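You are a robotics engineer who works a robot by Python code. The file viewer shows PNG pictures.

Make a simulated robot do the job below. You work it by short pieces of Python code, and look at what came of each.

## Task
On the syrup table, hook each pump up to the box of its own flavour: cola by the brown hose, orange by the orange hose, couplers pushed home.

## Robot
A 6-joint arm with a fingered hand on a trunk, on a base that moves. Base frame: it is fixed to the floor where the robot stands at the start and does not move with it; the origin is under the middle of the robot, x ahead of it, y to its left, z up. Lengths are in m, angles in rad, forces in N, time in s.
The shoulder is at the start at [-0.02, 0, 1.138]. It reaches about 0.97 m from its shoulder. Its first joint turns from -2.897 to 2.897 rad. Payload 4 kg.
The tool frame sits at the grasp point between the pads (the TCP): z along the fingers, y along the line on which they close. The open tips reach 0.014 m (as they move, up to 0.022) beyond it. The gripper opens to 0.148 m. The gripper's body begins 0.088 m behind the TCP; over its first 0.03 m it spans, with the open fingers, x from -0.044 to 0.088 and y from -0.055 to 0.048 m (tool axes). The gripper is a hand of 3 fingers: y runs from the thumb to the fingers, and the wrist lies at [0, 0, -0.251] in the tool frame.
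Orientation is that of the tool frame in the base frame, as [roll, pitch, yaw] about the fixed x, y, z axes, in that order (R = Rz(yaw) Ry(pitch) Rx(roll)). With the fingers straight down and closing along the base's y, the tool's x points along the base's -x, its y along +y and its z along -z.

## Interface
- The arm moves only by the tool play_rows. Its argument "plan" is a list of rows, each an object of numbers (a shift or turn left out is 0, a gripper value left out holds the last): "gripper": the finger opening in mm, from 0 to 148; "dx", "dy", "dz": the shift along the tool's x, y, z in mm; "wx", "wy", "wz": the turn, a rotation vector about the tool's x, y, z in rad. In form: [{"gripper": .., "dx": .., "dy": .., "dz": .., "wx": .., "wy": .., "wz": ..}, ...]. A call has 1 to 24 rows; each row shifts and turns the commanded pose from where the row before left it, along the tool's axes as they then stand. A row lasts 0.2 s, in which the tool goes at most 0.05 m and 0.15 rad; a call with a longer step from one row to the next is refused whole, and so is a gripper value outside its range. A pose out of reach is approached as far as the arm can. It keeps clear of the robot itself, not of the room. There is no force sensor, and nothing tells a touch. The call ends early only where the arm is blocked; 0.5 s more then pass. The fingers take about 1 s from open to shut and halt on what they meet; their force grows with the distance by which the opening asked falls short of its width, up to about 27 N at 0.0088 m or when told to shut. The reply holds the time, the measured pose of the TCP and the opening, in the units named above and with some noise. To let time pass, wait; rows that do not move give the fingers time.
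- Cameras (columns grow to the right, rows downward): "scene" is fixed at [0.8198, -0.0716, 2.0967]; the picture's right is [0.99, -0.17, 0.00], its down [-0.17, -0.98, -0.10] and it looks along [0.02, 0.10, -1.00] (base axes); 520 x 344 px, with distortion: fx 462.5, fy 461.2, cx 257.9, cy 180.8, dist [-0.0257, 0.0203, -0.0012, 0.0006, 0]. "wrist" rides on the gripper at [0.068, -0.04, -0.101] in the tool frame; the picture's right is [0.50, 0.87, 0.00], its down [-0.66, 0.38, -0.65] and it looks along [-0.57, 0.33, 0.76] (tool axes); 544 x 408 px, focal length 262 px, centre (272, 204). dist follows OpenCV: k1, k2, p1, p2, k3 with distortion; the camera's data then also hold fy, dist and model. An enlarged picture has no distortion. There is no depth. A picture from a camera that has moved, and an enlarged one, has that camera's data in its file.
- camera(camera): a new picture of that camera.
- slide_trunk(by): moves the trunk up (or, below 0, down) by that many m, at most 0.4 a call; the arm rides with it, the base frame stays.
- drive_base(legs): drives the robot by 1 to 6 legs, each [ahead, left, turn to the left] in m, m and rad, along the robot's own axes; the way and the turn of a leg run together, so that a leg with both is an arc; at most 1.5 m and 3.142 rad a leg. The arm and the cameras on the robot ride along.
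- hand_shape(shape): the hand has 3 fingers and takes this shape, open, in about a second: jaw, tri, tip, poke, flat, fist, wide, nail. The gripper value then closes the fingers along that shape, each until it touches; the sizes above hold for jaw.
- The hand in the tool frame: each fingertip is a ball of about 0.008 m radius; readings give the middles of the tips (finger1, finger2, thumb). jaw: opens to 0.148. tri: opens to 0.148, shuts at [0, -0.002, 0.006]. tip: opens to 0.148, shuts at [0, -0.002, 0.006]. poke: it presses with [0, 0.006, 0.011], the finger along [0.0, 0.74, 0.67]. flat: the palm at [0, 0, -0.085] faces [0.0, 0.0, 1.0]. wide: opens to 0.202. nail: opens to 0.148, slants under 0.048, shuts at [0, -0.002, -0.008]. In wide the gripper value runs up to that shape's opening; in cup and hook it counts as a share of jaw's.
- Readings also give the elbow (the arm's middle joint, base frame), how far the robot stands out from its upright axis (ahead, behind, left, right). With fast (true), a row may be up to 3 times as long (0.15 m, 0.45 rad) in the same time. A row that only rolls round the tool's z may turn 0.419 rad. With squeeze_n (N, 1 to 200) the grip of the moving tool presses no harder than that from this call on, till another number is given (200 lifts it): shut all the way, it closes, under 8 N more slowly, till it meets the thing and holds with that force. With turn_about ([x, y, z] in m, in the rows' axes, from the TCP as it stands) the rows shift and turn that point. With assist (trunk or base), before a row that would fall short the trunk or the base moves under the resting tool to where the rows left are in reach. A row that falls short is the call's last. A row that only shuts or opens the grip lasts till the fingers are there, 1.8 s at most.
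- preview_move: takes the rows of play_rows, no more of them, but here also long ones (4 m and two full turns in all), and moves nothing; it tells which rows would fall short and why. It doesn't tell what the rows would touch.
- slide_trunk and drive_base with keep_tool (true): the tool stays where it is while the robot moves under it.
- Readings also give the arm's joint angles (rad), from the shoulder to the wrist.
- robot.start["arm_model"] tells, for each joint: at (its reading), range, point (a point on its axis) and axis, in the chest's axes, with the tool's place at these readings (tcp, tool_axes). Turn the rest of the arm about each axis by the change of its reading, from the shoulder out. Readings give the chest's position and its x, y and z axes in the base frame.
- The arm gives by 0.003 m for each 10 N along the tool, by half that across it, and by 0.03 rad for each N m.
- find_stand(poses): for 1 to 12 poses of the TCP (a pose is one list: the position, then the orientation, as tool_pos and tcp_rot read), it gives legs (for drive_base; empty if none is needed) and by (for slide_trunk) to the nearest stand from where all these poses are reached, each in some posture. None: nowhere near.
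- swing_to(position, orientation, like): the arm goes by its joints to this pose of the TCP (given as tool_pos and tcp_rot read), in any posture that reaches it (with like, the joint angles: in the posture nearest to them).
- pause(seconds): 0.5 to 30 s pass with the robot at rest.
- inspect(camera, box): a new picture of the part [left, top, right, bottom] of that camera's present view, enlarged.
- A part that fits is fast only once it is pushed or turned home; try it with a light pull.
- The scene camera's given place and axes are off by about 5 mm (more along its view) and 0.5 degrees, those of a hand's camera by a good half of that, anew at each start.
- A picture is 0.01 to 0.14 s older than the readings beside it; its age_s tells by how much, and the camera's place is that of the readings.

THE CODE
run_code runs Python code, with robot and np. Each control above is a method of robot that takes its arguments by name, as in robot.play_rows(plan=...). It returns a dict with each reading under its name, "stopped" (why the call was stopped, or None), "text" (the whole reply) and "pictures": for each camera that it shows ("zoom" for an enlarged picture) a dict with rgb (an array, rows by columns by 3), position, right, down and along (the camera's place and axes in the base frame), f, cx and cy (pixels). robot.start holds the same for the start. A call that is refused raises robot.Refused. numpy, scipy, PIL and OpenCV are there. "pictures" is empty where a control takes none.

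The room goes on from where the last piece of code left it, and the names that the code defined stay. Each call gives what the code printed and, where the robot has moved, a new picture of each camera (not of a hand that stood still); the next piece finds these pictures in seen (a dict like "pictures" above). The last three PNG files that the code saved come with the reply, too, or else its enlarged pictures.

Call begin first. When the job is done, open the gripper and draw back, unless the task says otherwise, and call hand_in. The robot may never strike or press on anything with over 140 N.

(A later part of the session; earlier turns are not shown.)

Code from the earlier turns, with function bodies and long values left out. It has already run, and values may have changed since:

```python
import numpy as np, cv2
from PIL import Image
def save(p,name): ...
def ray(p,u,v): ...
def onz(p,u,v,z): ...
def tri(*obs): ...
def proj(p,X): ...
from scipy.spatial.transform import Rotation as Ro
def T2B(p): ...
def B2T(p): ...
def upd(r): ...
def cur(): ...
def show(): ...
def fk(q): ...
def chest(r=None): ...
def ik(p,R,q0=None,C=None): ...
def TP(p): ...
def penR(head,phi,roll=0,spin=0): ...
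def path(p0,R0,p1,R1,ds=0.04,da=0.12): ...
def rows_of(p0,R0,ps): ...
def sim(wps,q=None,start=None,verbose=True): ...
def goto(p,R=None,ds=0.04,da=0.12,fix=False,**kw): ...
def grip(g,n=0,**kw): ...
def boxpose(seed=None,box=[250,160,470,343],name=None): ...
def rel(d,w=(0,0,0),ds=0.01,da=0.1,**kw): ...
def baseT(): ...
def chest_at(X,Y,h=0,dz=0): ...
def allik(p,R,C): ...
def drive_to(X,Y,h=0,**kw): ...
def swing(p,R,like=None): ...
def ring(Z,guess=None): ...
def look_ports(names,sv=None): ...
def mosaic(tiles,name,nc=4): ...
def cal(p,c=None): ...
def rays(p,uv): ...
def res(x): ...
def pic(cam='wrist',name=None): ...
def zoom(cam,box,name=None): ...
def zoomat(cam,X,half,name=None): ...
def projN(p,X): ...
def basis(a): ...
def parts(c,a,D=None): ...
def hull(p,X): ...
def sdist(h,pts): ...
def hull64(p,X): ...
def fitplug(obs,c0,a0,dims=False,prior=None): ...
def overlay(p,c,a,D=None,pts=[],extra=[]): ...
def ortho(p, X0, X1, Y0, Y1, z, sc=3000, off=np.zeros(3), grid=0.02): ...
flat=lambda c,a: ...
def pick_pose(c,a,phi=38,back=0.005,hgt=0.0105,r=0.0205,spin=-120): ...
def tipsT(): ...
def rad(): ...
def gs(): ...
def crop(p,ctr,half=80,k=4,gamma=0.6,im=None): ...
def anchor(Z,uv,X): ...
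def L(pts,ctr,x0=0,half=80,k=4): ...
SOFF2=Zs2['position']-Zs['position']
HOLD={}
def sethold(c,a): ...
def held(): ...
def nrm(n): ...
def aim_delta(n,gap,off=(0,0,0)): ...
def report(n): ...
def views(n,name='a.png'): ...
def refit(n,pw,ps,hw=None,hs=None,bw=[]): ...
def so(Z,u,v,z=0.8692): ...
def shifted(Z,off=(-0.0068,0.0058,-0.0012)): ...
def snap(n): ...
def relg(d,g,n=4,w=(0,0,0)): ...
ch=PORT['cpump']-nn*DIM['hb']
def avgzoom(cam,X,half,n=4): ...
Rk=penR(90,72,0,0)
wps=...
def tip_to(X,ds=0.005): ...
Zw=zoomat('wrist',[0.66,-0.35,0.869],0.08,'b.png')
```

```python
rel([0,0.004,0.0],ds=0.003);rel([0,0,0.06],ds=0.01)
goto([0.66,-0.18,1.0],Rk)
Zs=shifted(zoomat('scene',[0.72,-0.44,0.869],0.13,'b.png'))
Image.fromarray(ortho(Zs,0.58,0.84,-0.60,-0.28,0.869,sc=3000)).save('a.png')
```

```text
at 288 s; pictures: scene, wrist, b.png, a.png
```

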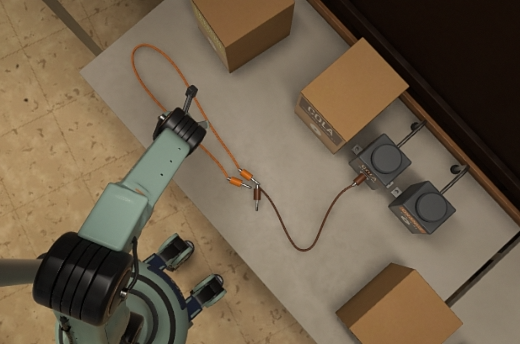

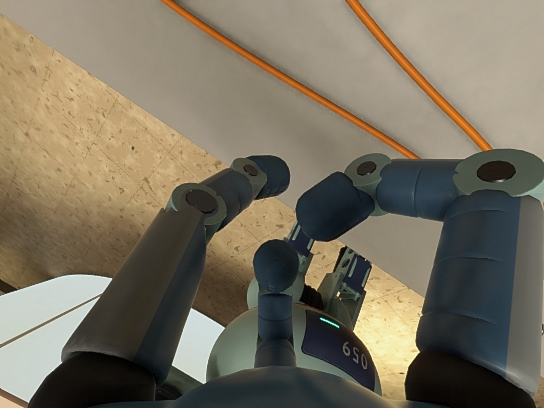

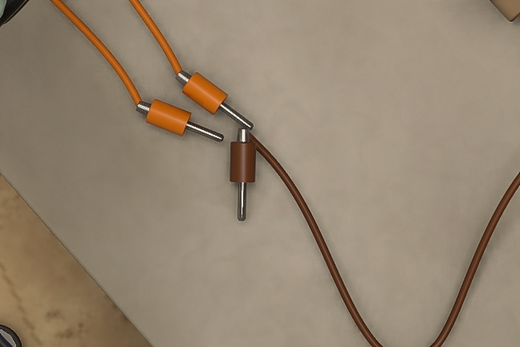

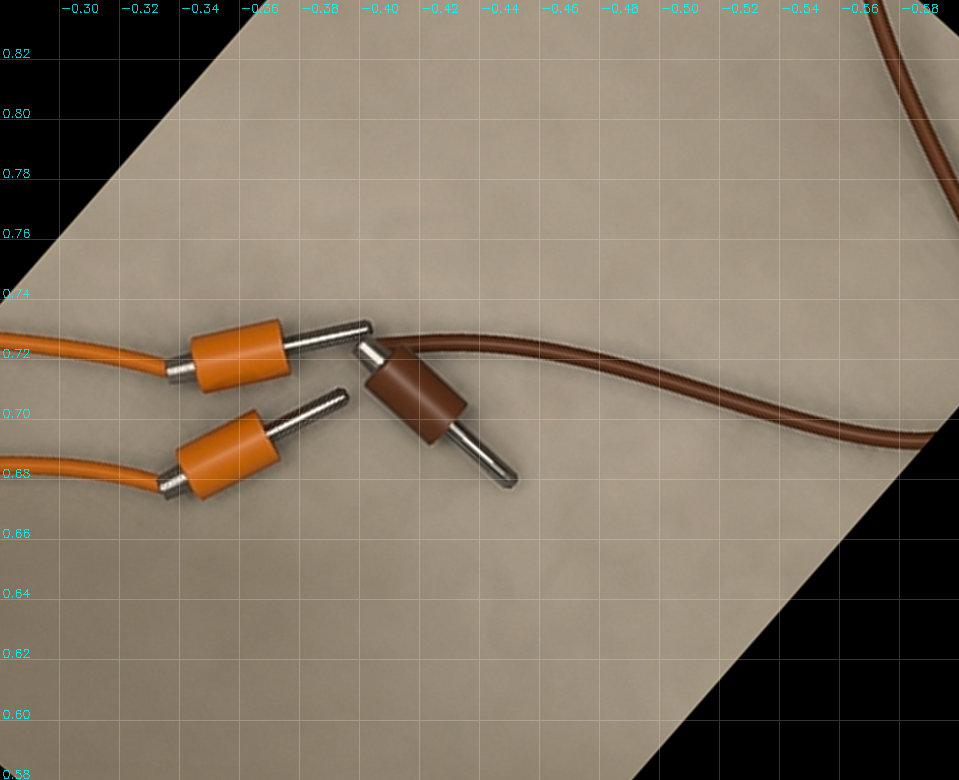

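```python
Zs=shifted(zoomat('scene',[0.75,-0.55,0.869],0.14))
Image.fromarray(ortho(Zs,0.60,0.92,-0.70,-0.38,0.863,sc=2500)).save('a.png')
Rk2=penR(90,88,0,0)
sim([([0.72,-0.45,0.98],Rk),([0.735,-0.575,0.95],Rk2),([0.735,-0.575,0.875],Rk2),([0.665,-0.64,0.875],Rk2)])
Rk3=penR(45,60,0,0)
sim([([0.72,-0.45,0.98],Rk),([0.735,-0.575,0.95],Rk3),([0.735,-0.575,0.875],Rk3),([0.665,-0.64,0.875],Rk3)])
```

```text
[ 0.72 -0.45  0.98] q [ 0.19  0.33  0.    2.   -2.68 -0.81 -2.1 ] err 0.0000 jump 0.12 min|q5| 0.62
[ 0.735 -0.575  0.95 ] q [ 0.35  0.41  0.    1.95 -2.86 -0.67 -2.14] err 0.0309 jump 0.09 min|q5| 0.67
[ 0.735 -0.575  0.875] q [ 0.33  0.57  0.    1.96 -2.86 -0.51 -2.14] err 0.0257 jump 0.08 min|q5| 0.51
[ 0.665 -0.64   0.875] q [ 0.51  0.52  0.    2.08 -2.86 -0.46 -2.32] err 0.0172 jump 0.06 min|q5| 0.46
[ 0.72 -0.45  0.98] q [ 0.19  0.33  0.    2.   -2.68 -0.81 -2.1 ] err 0.0000 jump 0.12 min|q5| 0.62
[ 0.735 -0.575  0.95 ] q [ 0.54  0.41  0.    2.1  -2.1  -0.67 -2.2 ] err 0.0000 jump 0.09 min|q5| 0.67
[ 0.735 -0.575  0.875] q [ 0.53  0.59  0.    2.09 -1.88 -0.6  -2.46] err 0.0000 jump 0.13 min|q5| 0.60
[ 0.665 -0.64   0.875] q [ 0.76  0.58  0.    2.15 -1.98 -0.67 -2.6 ] err 0.0000 jump 0.08 min|q5| 0.62
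at 288 s; pictures: a.png
```

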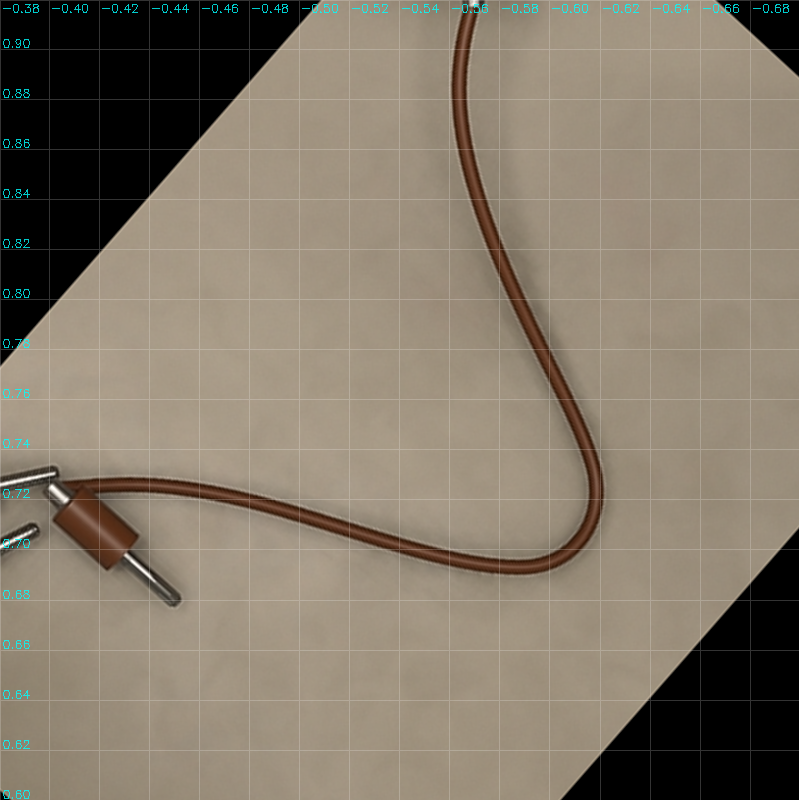

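```python
goto([0.72,-0.45,0.98],Rk);goto([0.722,-0.588,0.93],Rk3)
tip_to([0.722,-0.588,0.885],0.01);upd(robot.pause(seconds=0.5));tip_to([0.722,-0.588,0.869],0.003);print(tipsT()[2])
rel([-0.035,-0.033,0],ds=0.004);pic('wrist','a.png');pic('scene','b.png');print(tipsT()[2])
rel([-0.032,-0.033,0],ds=0.004);print(tipsT()[2])
```

```text
[ 0.7218 -0.5874  0.8689]
[ 0.6948 -0.6163  0.8697]
[ 0.6505 -0.6579  0.8703]
at 301 s; pictures: scene, wrist, a.png, b.png
```

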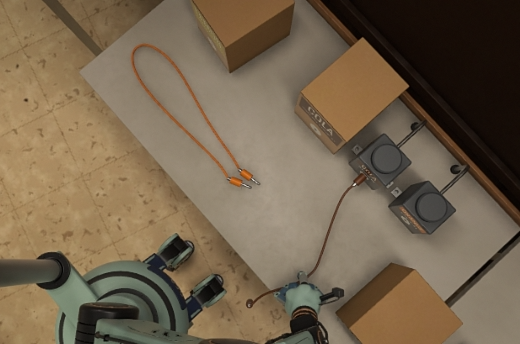

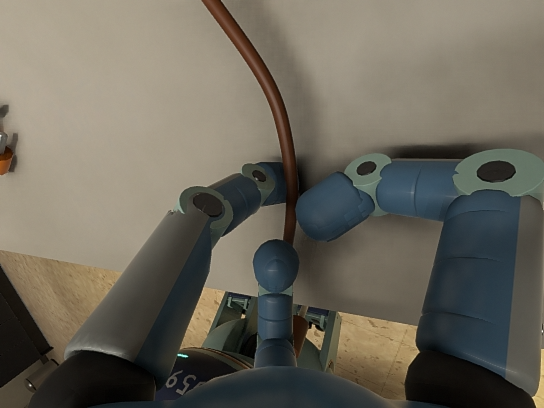

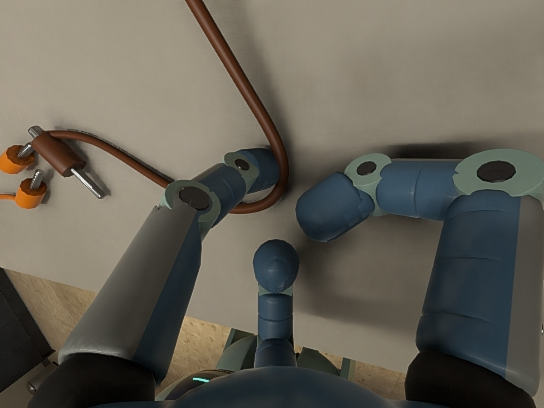

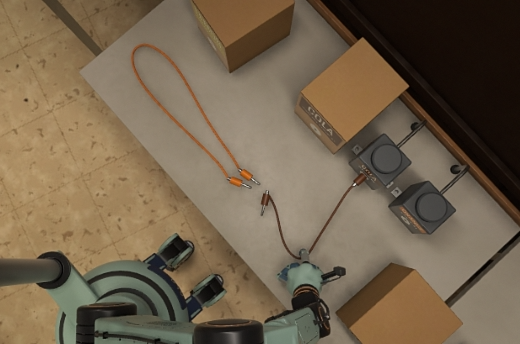

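```python
upd(robot.pause(seconds=1));gs();print(tipsT())
Zs=shifted(zoom('scene',[230,240,370,343],'a.png'))
Zw=zoom('wrist',[190,130,400,400],'b.png')
Zp=shifted(zoomat('scene',ch,0.04),SOFF2);cs=proj(Zp,ch);Image.fromarray(crop(Zp,cs,half=60,k=4)).save('c.png')
```

```text
w 0.0001 r [0.0194, 0.0194, 0.0008] [[0.0165, 0.0102, -0.0322], [-0.0164, 0.0104, -0.0333], [0.0006, 0.0006, 0.0059]] [ 0.6528 -0.6556  0.8745]
[[ 0.6467 -0.6849  0.8972]
 [ 0.6229 -0.6622  0.8979]
 [ 0.6549 -0.6543  0.8691]]
at 306 s; pictures: scene, wrist, a.png, b.png, c.png
```

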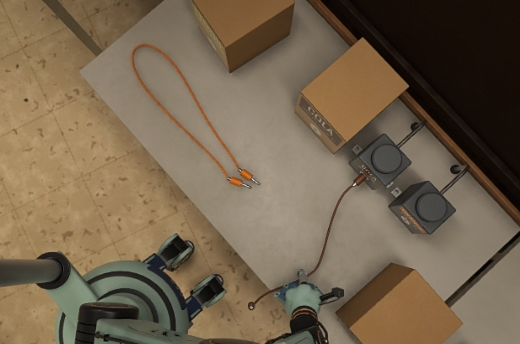

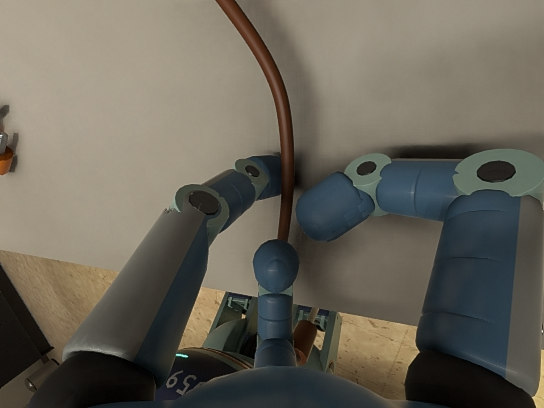

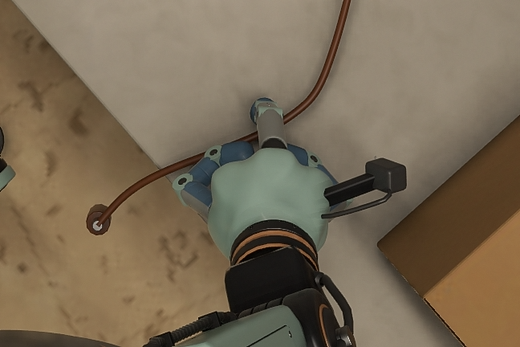

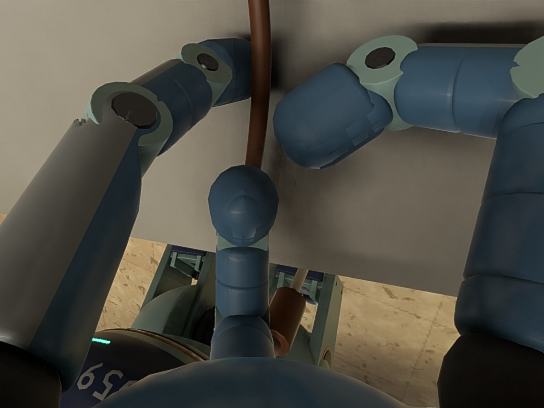

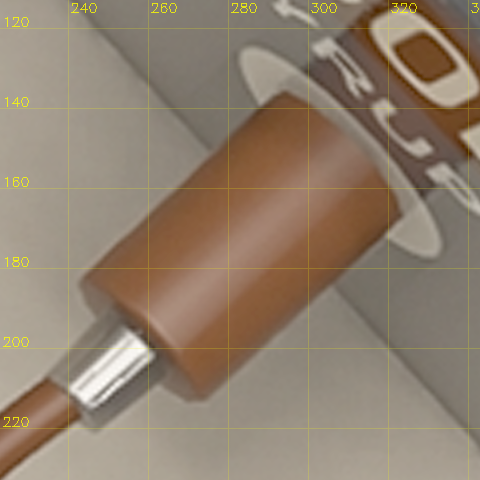

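```python
rel([0,0,0.003],ds=0.002);rel([0.008,0.03,0.002],ds=0.003);pic('wrist','a.png')
rel([0.005,0.02,0.02],ds=0.005);pic('wrist','b.png')
rel([0,0,0.08],ds=0.01);upd(robot.pause(seconds=2));gs()
```

```text
w 0.0001 r [0.0194, 0.0194, 0.0002] [[0.0165, 0.0102, -0.0322], [-0.0164, 0.0104, -0.0333], [-0.0002, 0.0001, 0.0052]] [ 0.6694 -0.607   0.978 ]
at 316 s; pictures: scene, wrist, a.png, b.png
```

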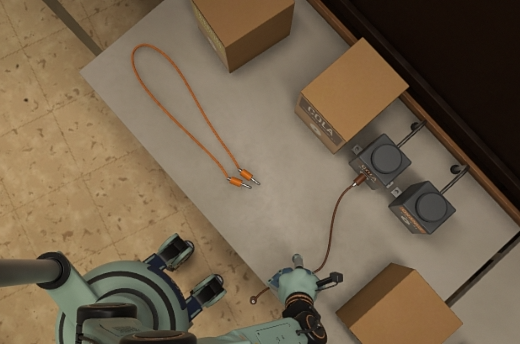

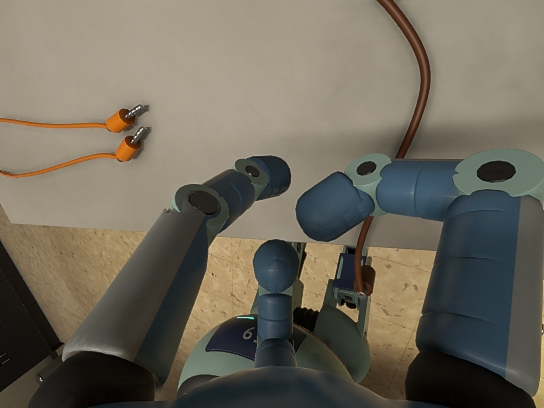

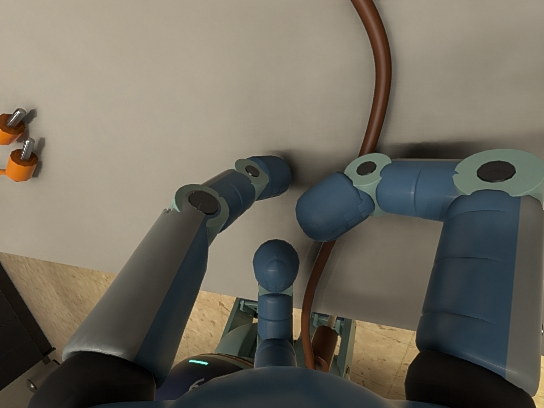

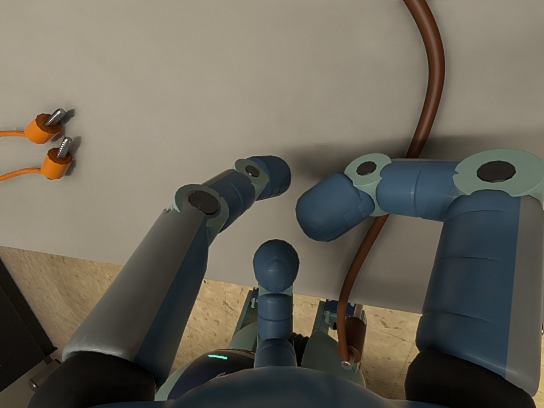

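```python
def akR(a,k,phi,spin=-120):
    a=np.array(a,float);a/=np.linalg.norm(a);k=np.array(k,float);k-=a*(k@a);k/=np.linalg.norm(k);f=np.radians(phi)
    z=a*np.cos(f)-k*np.sin(f);y=-(k*np.cos(f)+a*np.sin(f))
    return np.c_[np.cross(y,z),y,z]@Ro.from_euler('z',np.radians(spin)).as_matrix()
rel([0,0,0.04],ds=0.02)
upd(robot.hand_shape(shape='tri'))
Rh=akR([0,0,-1],[-1,0,0],25);Rf=penR(0,25,0,-120)
for XY in [(0.15,-0.45),(0.2,-0.35),(0.2,-0.25)]:
    C=chest_at(*XY);print(XY,allik([0.51,-0.59,0.84],Rh,C),allik([0.9,-0.39,0.92],Rf,C))
```

```text
(0.15, -0.45) [array([ 0.466 ,  0.5498,  0.    ,  2.455 , -0.5929, -0.4369, -1.9492]), array([0.4661, 0.55  , 0.    , 2.4549, 2.5488, 0.4371, 1.1923])] [array([-0.1069,  0.8922,  0.    ,  1.5998,  0.1798, -0.6097,  0.9332])]
(0.2, -0.35) [array([ 0.8083,  0.5857,  0.    ,  2.3919, -1.0452, -0.4559, -1.823 ]), array([0.8084, 0.5859, 0.    , 2.3917, 2.0964, 0.4561, 1.3184])] [array([ 0.081 ,  0.817 ,  0.    ,  1.8059, -0.1132, -0.7369,  1.1063])]
(0.2, -0.25) [array([ 0.9775,  0.668 ,  0.    ,  2.1406, -1.5682, -0.452 , -1.4254]), array([0.9775, 0.6682, 0.    , 2.1403, 1.5734, 0.4522, 1.7163])] [array([ 0.2736,  0.8456,  0.    ,  1.7366,  2.7446,  0.7227, -1.8766]), array([ 0.2735,  0.8453,  0.    ,  1.737 , -0.3969, -0.7226,  1.2649])]
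at 318 s; pictures: scene, wrist
```

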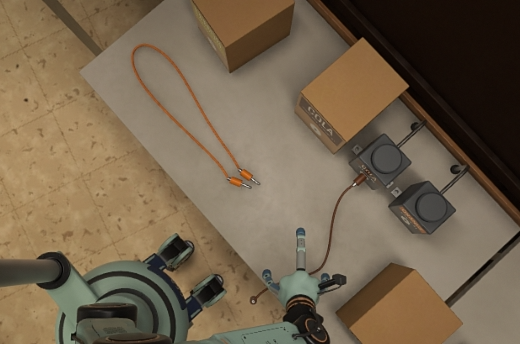

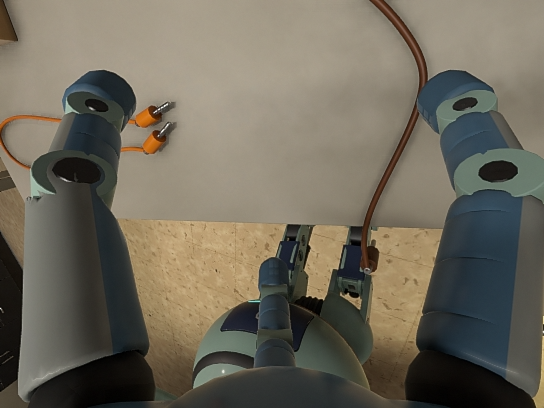

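```python
Wh0=zoom('wrist',[335,225,405,295],'a.png')
drive_to(0.18,-0.35);show()
Sh=shifted(zoom('scene',[215,270,302,328],'b.png'))
wps=[([0.53,-0.56,0.97],Rh),([0.51,-0.58,0.91],Rh)]
sim(wps)
```

```text
base [ 0.1764 -0.3495  0.0042]
t 319.4 p [ 0.5473 -0.5083  1.0189] x [ 0.7068 -0.7074  0.006 ] y [-0.6101 -0.6139 -0.5009] z [ 0.358   0.3504 -0.8655] w 0.147 
 q [0.717, 0.204, 0.0, 2.187, -2.269, -0.831, -2.161] tips [[0.0705, 0.0414, 0.0062], [-0.0706, 0.0407, 0.0054], [0.0001, -0.0821, 0.0061]]
[ 0.53 -0.56  0.97] q [ 0.69  0.2   0.    2.37 -1.92 -0.36 -0.77] err 0.0000 jump 0.14 min|q5| 0.36
[ 0.51 -0.58  0.91] q [ 0.76  0.37  0.    2.39 -1.46 -0.37 -1.32] err 0.0000 jump 0.29 min|q5| 0.36
at 319 s; pictures: scene, wrist, a.png, b.png
```

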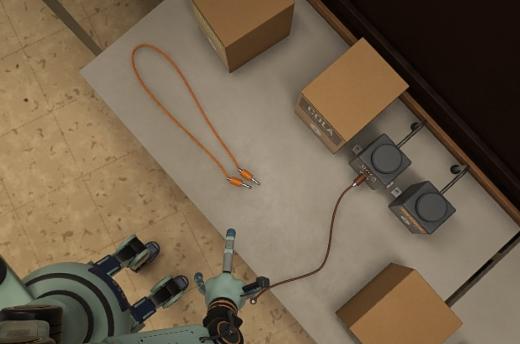

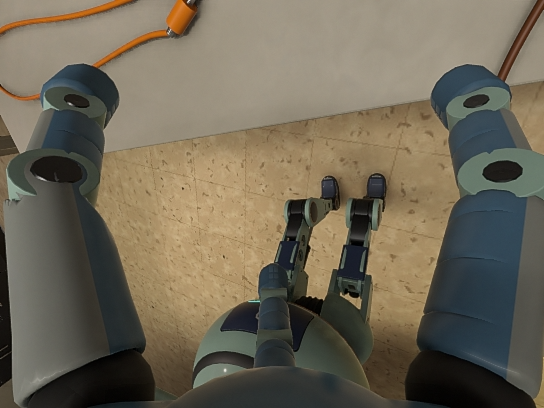

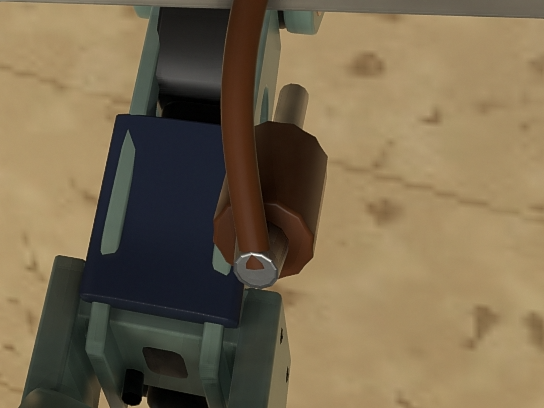

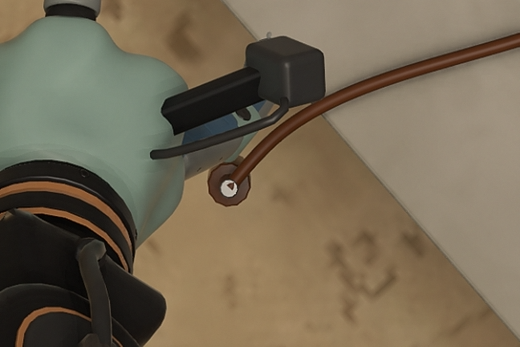

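```python
f,e=tri((Wh0,256,270),(Sh,229,188));print(f,e)
obs=[(Wh0,[(272,121),(300,127),(327,157),(318,215),(311,260),(296,274),(214,243),(215,222)],[(278,96),(292,84),(308,94),(304,122)]),(Sh,[(207,185),(229,162),(251,183),(230,206)],[])]
c,a,D,e=fitplug(obs,f-[0,0,0.025],[0,0,-1]);print(c,a,e)
goto([0.53,-0.56,0.97],Rh);goto(c+[0,0,0.07],Rh,ds=0.015);grip(70,3);upd(robot.pause(seconds=0.5));show()
Wh1=zoomat('wrist',c,0.04);Image.fromarray(overlay(Wh1,c,a)).save('a.png')
```

```text
[ 0.5163 -0.6232  0.87  ] [0.0003, 0.0003]
[ 0.5148 -0.623   0.8421] [-0.0073  0.0123 -0.9999] 1.2475933034290776
t 327.2 p [ 0.5168 -0.6231  0.9127] x [-0.7843 -0.5014 -0.3653] y [-0.4561  0.8652 -0.2082] z [ 0.4205  0.0033 -0.9073] w 0.0701 
 q [0.838, 0.417, 0.0, 2.276, -1.71, -0.407, -1.129] tips [[0.0368, 0.0217, 0.0065], [-0.0376, 0.0218, 0.0065], [-0.0001, -0.0435, 0.0057]]
at 327 s; pictures: scene, wrist, a.png
```

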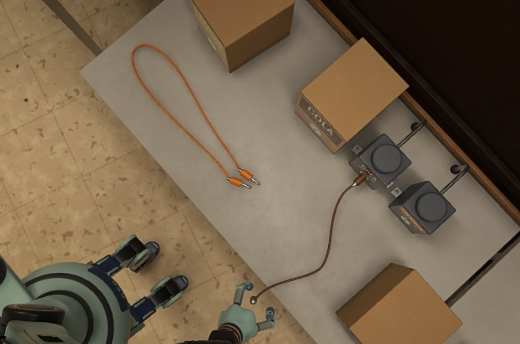

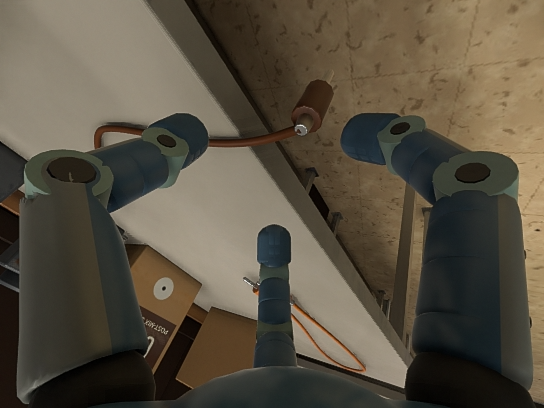

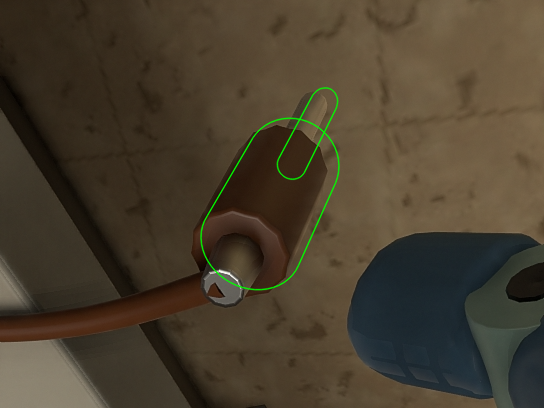

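```python
Sh1=shifted(zoom('scene',[215,270,302,328],'b.png'))
f,e=tri((Wh0,256,270),(Wh1,222,287),(Sh,229,188));print(f,e)
c=f-[0,0,0.0255];a=np.array([0,0,-1.])
pg=c-a*0.003+np.array([-0.001,0,0])-Rh@np.array([0,0,0.006])
grip(50,2)
rel(pg+[0,0,0.025]-cur()[0],ds=0.008);upd(robot.pause(seconds=0.5))
t0=overlay(zoomat('wrist',c,0.04),c,a)
rel(pg-cur()[0],ds=0.005);upd(robot.pause(seconds=0.7));print(c,tipsT())
Wh2=zoomat('wrist',c,0.04);Sh2=shifted(zoom('scene',[215,270,302,328]))
mosaic([t0,overlay(Wh2,c,a),cv2.resize(overlay(Sh2,c,a),(544,408))],'a.png',3)
```

```text
[ 0.5162 -0.6233  0.8696] [0.0004, 0.0002, 0.0003]
[ 0.5162 -0.6233  0.8441] [[ 0.4864 -0.6232  0.8338]
 [ 0.5297 -0.5949  0.8543]
 [ 0.5312 -0.6507  0.8541]]
at 333 s; pictures: scene, wrist, b.png, a.png
```

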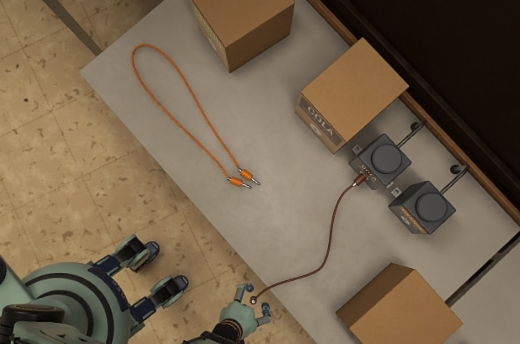

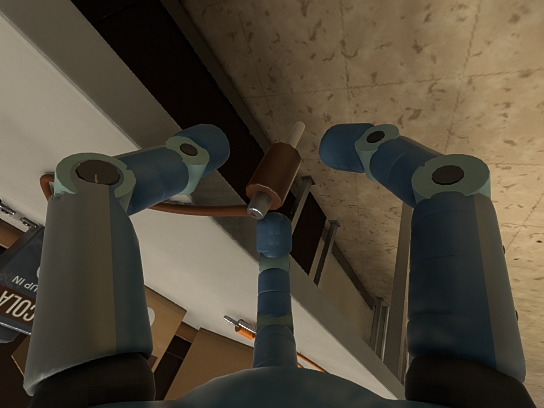

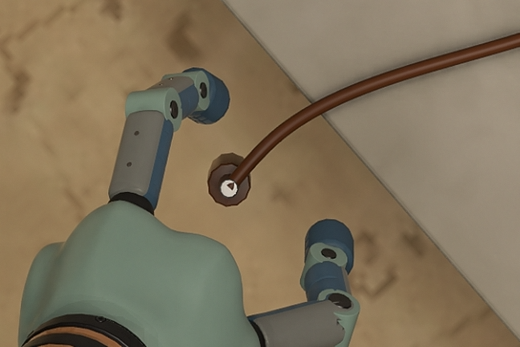

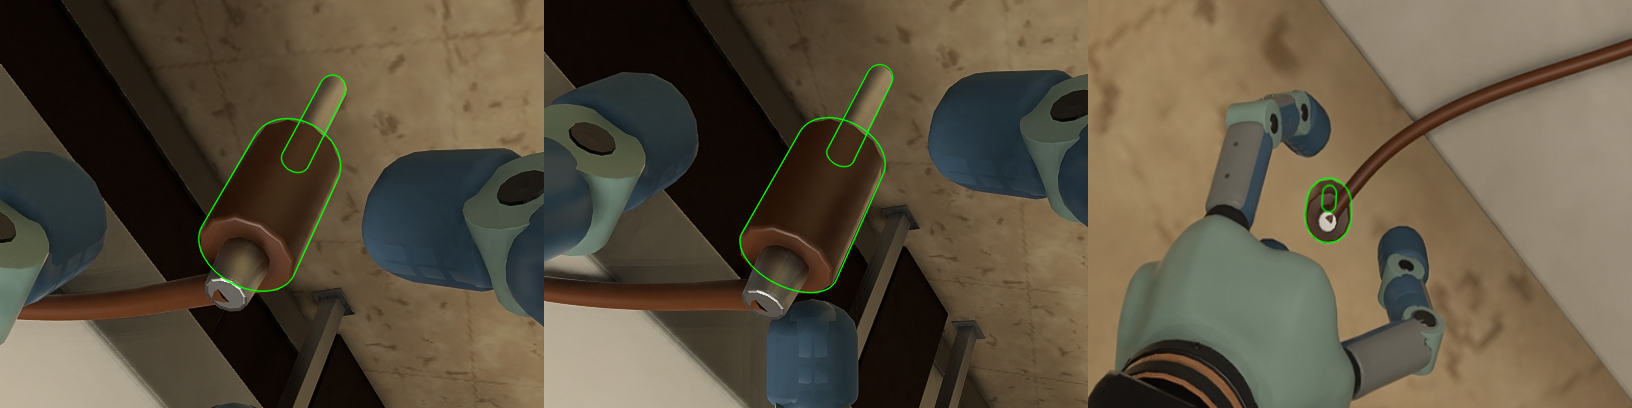

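```python
tiles=[]
for g in [32,24,19,14]:
    grip(g,3);gs();tiles.append(overlay(zoomat('wrist',c,0.04),c,a))
mosaic(tiles,'a.png',2);print(tipsT())
```

```text
w 0.0318 r [0.024, 0.024, 0.0244] [[0.0209, 0.0117, 0.0068], [-0.0211, 0.0114, 0.0057], [0.0, -0.0244, 0.0064]] [ 0.513  -0.6227  0.8525]
w 0.0243 r [0.0152, 0.016, 0.0183] [[0.0132, 0.0075, 0.0043], [-0.0137, 0.0083, 0.0055], [-0.0004, -0.0183, 0.0052]] [ 0.513  -0.6227  0.8525]
w 0.0224 r [0.014, 0.0158, 0.0166] [[0.012, 0.0072, 0.004], [-0.0132, 0.0087, 0.0041], [-0.0006, -0.0166, 0.0046]] [ 0.513  -0.6227  0.8525]
w 0.0219 r [0.0125, 0.0145, 0.0161] [[0.0111, 0.0058, 0.003], [-0.0122, 0.0079, 0.0037], [-0.0003, -0.0161, 0.0037]] [ 0.513  -0.6227  0.8525]
[[ 0.5029 -0.6233  0.8445]
 [ 0.5205 -0.6098  0.852 ]
 [ 0.5222 -0.6365  0.8526]]
at 339 s; pictures: scene, wrist, a.png
```

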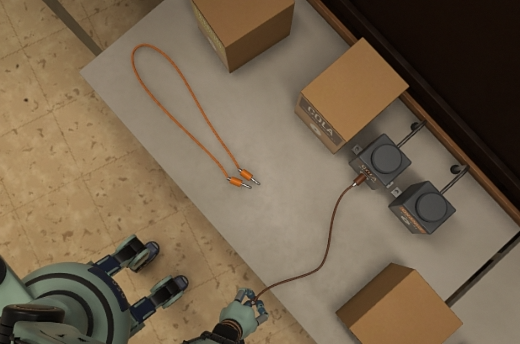

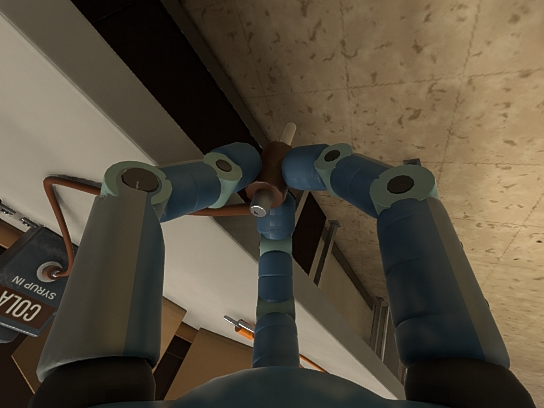

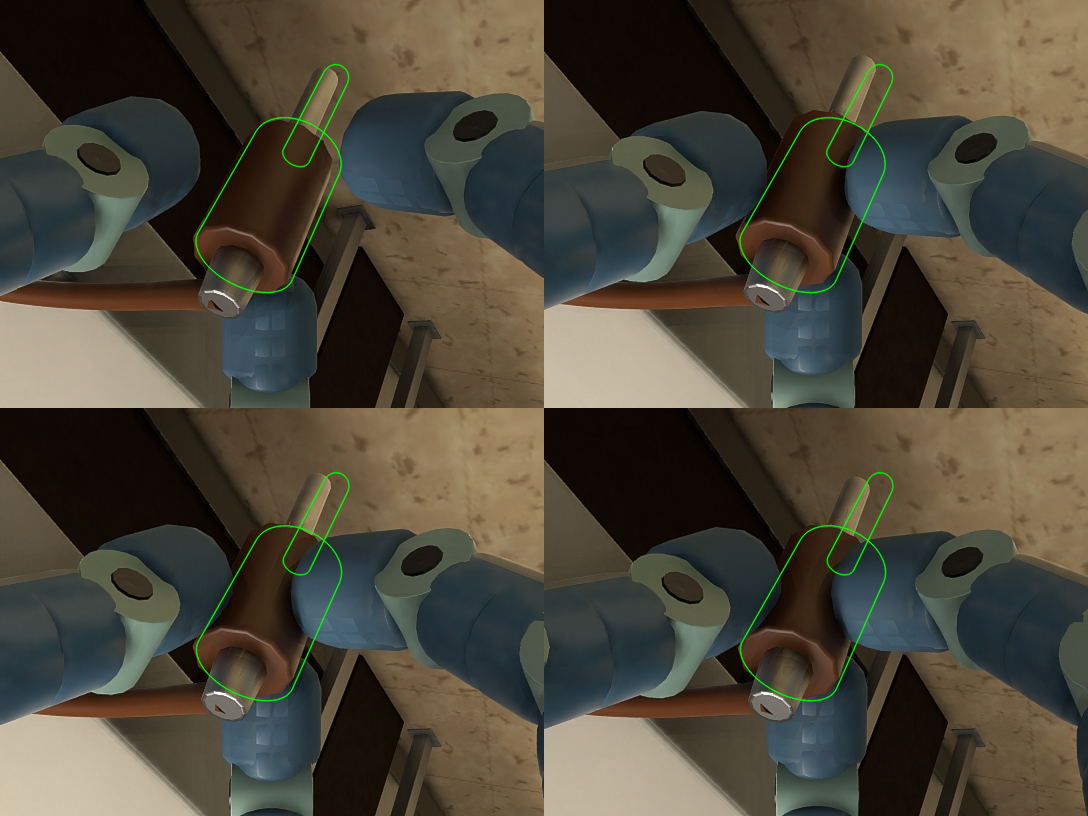

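```python
def rotf(fr):
    ax=np.array([1,0,-1.])/np.sqrt(2)
    for s in (1,-1):
        if (Ro.from_rotvec(s*ax*np.pi/2).apply([0,0,-1]))[1]>0: return Ro.from_rotvec(s*ax*np.pi*fr).as_matrix()@Rh
wps=[([0.52,-0.62,0.93],rotf(0.03)),([0.56,-0.58,0.96],rotf(0.25)),([0.63,-0.52,0.965],rotf(0.48)),([0.74,-0.45,0.955],rotf(0.74)),([0.80,-0.42,0.945],rotf(0.9)),([0.855,-0.395,0.925],penR(0,22,0,-120))]
sim(wps)
print(rotf(1)-penR(0,25,0,-120))
```

```text
[ 0.52 -0.62  0.93] q [ 0.84  0.38  0.    2.26 -1.85 -0.45 -0.89] err 0.0000 jump 0.32 min|q5| 0.41
[ 0.56 -0.58  0.96] q [ 0.82  0.39  0.    2.18 -1.95 -0.7  -0.11] err 0.0000 jump 0.18 min|q5| 0.49
[ 0.63  -0.52   0.965] q [ 0.7   0.46  0.    2.19 -1.56 -0.81  0.32] err 0.0000 jump 0.07 min|q5| 0.72
[ 0.74  -0.45   0.955] q [ 0.41  0.59  0.    2.15 -0.86 -0.87  0.7 ] err 0.0000 jump 0.11 min|q5| 0.83
[ 0.8   -0.42   0.945] q [ 0.23  0.67  0.    2.07 -0.42 -0.86  0.96] err 0.0000 jump 0.09 min|q5| 0.86
[ 0.855 -0.395  0.925] q [ 0.1   0.8   0.    1.91 -0.12 -0.87  1.1 ] err 0.0000 jump 0.10 min|q5| 0.87
[[ 0.  0.  0.]
 [ 0. -0.  0.]
 [ 0.  0. -0.]]
at 339 s; pictures: none, as the robot has not moved
```

```python
for i,(p,R) in enumerate(wps[:3]):
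    goto(p,R,ds=0.01,da=0.06);gs()
    if i==1: pic('scene','a.png');pic('wrist','b.png')
```

```text
w 0.022 r [0.0125, 0.0145, 0.0161] [[0.0111, 0.0058, 0.003], [-0.0122, 0.0079, 0.0037], [-0.0003, -0.0161, 0.0037]] [ 0.5178 -0.623   0.9294]
w 0.0219 r [0.0125, 0.0145, 0.0161] [[0.0111, 0.0058, 0.003], [-0.0122, 0.0079, 0.0037], [-0.0003, -0.0161, 0.0037]] [ 0.5614 -0.5787  0.9604]
w 0.0219 r [0.0125, 0.0136, 0.0161] [[0.0111, 0.0058, 0.003], [-0.0108, 0.0083, 0.0038], [-0.0003, -0.0161, 0.0037]] [ 0.6298 -0.5195  0.966 ]
at 347 s; pictures: scene, wrist, a.png, b.png
```

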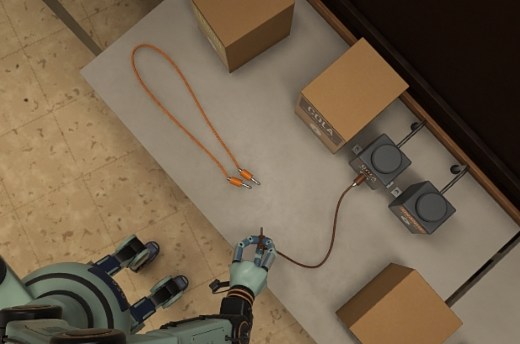

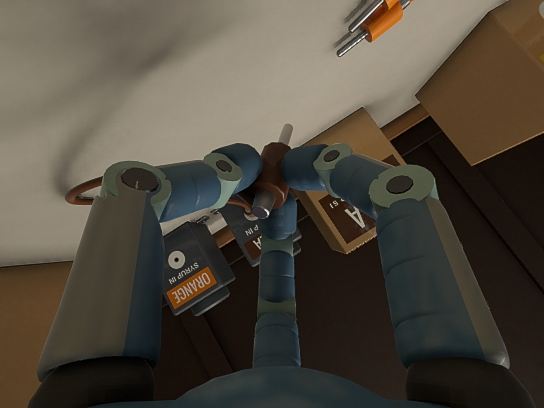

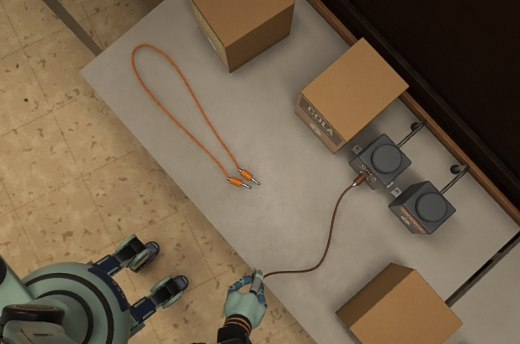

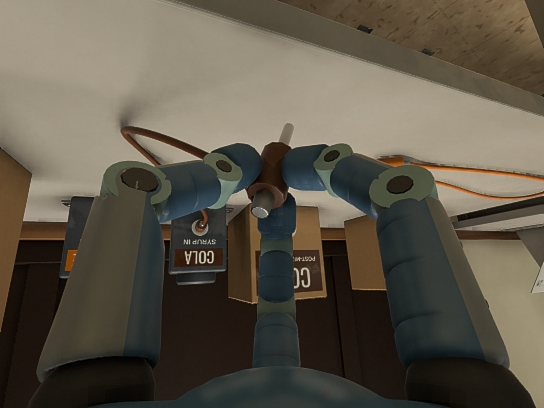

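```python
for i,(p,R) in enumerate(wps[3:]):
    goto(p,R,ds=0.01,da=0.06);gs()
    if i==0: pic('scene','c.png')
upd(robot.pause(seconds=0.7))
HOLD['c']=np.array([-0.001,-0.0005,0.007]);HOLD['a']=np.array([0.296,0.171,0.94])
Zw,Zs,cw,cs=views('cbox');report('cbox')
```

```text
w 0.0219 r [0.0125, 0.0145, 0.0161] [[0.0111, 0.0058, 0.003], [-0.0108, 0.0097, 0.0039], [-0.0003, -0.0161, 0.0037]] [ 0.739  -0.4502  0.954 ]
w 0.0217 r [0.0115, 0.0145, 0.0161] [[0.0098, 0.0061, 0.0029], [-0.0108, 0.0097, 0.0039], [-0.0003, -0.0161, 0.0037]] [ 0.8031 -0.4193  0.9448]
w 0.0217 r [0.0115, 0.0145, 0.0161] [[0.0098, 0.0061, 0.0029], [-0.0108, 0.0097, 0.0039], [-0.0003, -0.0161, 0.0037]] [ 0.8526 -0.395   0.9255]
tip rel hole mm: in -29.3 left -1.6 up 10.6 | pitch -1.8 yaw -0.9
at 355 s; pictures: scene, wrist, c.png, a.png
```

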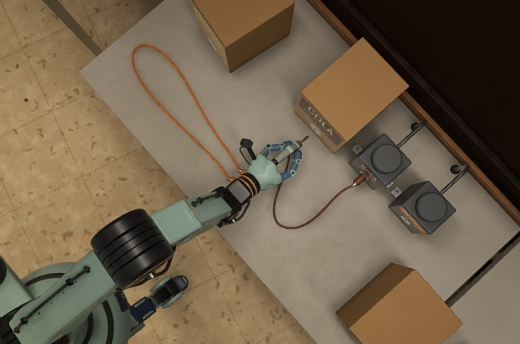

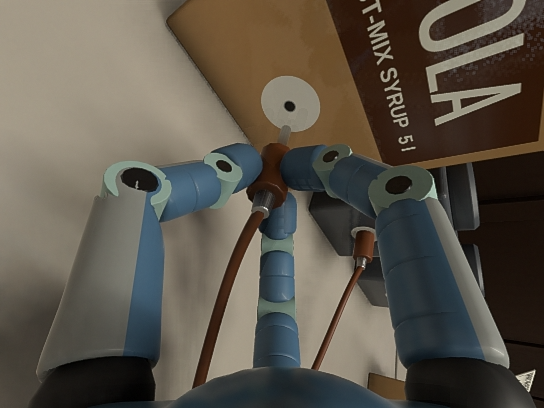

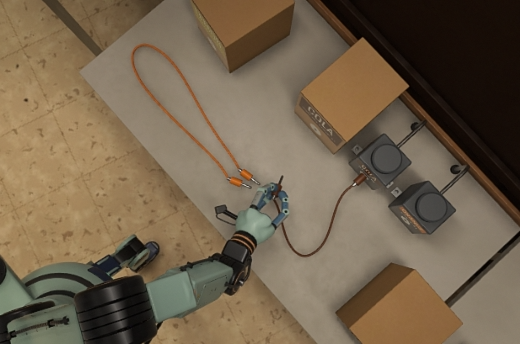

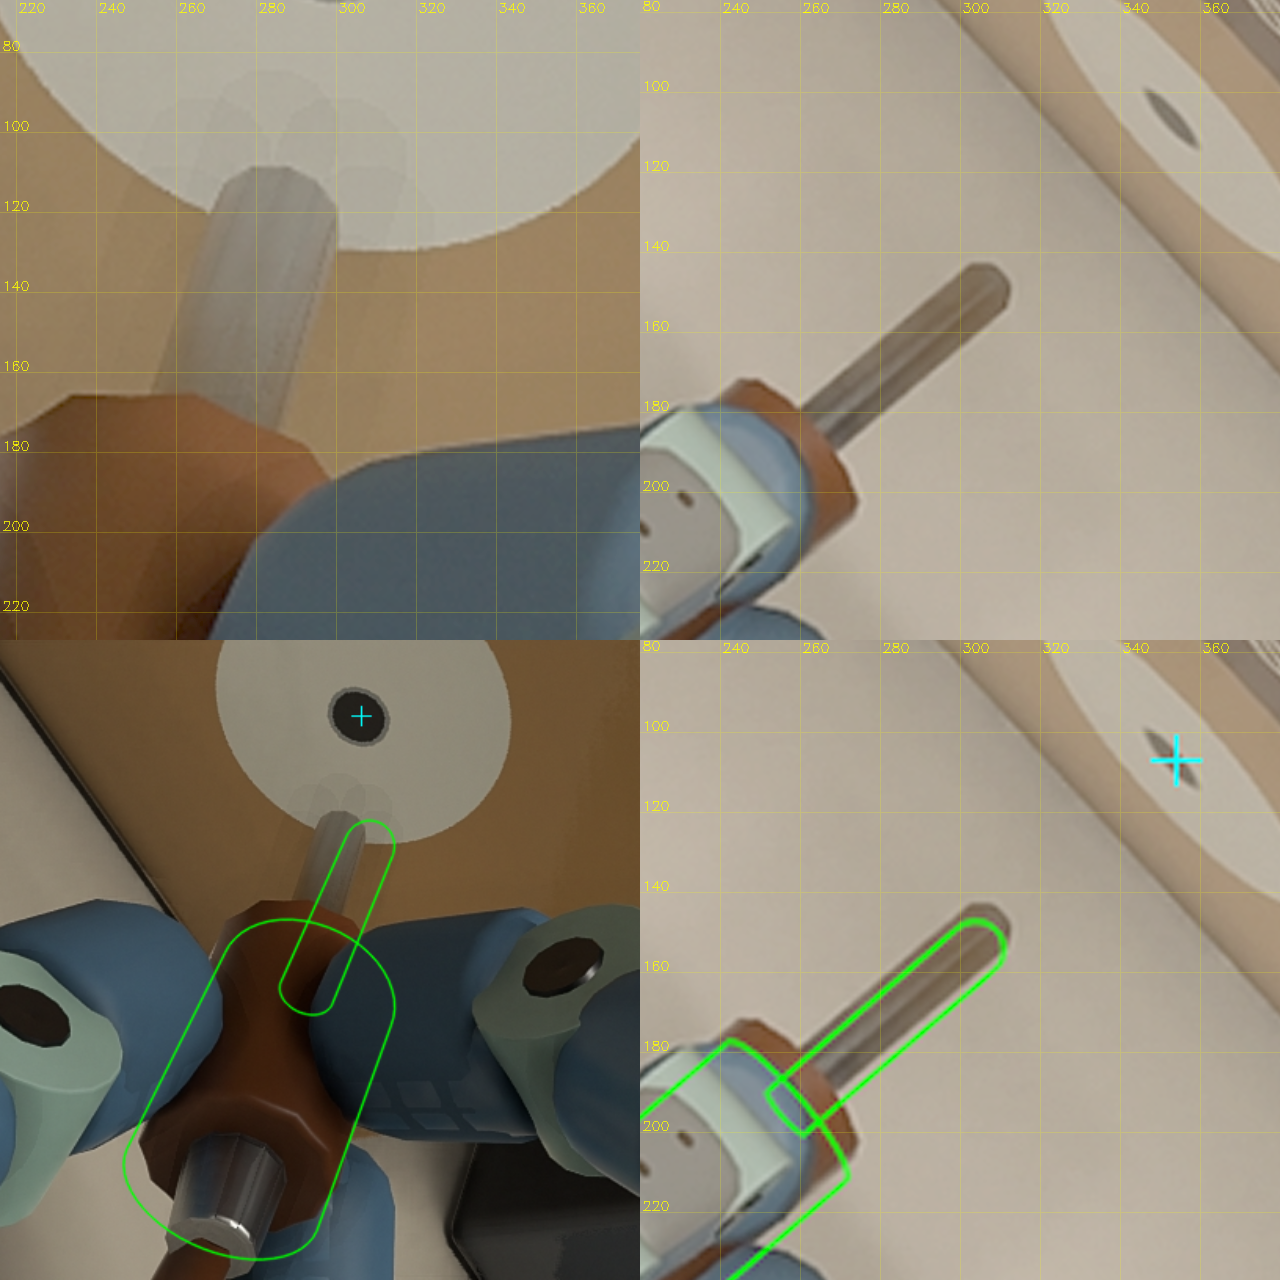

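```python
def LL(pts): return [(68+x/1.5686,(y-640)/1.5686) for x,y in pts]   # lower-left panel -> wrist zoom px
def toL(uv): return ((uv[0]-(cw[0]-80))*4,(uv[1]-(cw[1]-80))*4)
hw=toL(LL([(358.5,716.5)])[0])
refit('cbox',[(152,393),(183,298),(213,205),(228,178),(272,166),(308,175),(337,208),(337,250),(305,335),(276,430)],[(800,407),(880,338),(960,268),(985,263),(1008,282),(1005,308),(920,380),(840,448)],hw,(1171,119),
 bw=L([(72,395),(192,394),(305,445),(0,438)],cw)+LL([(139,1140),(150,1185),(345,1170),(320,1218)]))
print(HOLD,tipsT())
d,w=aim_delta('cbox',0.005);print(d,w);R1=Ro.from_rotvec(w).as_matrix()@cur()[1];print('phi',np.degrees(np.arcsin(-R1[2,2])),'wrist',cur()[0]+d-0.251*R1[:,2])
```

```text
rms 0.2680226669615737 c [ 0.8616 -0.3946  0.9217] moved [ 0.0032  0.0005 -0.0002]
tip rel hole mm: in -26.4 left -0.5 up 6.0 | pitch -7.5 yaw -0.2
{'c': array([ 0.0002, -0.0005,  0.0101]), 'a': array([0.22  , 0.1122, 0.969 ])} [[ 0.8593 -0.3954  0.9351]
 [ 0.8542 -0.4089  0.9199]
 [ 0.8527 -0.3813  0.9164]]
[ 0.0206  0.0006 -0.013 ] [ 0.0014 -0.1301  0.003 ]
phi 14.279521919229117 wrist [ 0.6297 -0.394   0.9744]
at 355 s; pictures: b.png
```

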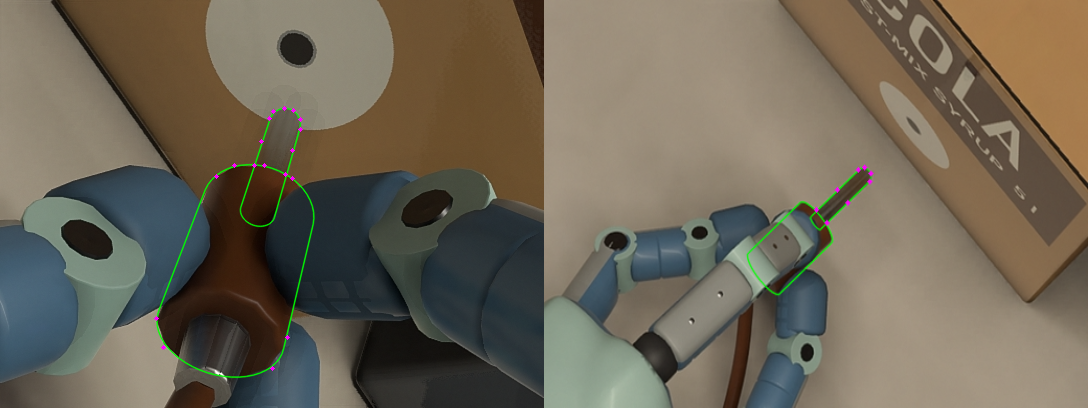

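```python
rel(d,w,ds=0.002,da=0.015);upd(robot.pause(seconds=1.0));report('cbox');gs()
Zw,Zs,cw,cs=views('cbox')
```

```text
tip rel hole mm: in -4.5 left -0.2 up -0.5 | pitch -0.2 yaw 0.1
w 0.0217 r [0.0115, 0.0145, 0.0161] [[0.0098, 0.0061, 0.0029], [-0.0123, 0.0077, 0.0034], [-0.0003, -0.0161, 0.0037]] [ 0.8735 -0.3947  0.9122]
at 359 s; pictures: scene, wrist, a.png
```

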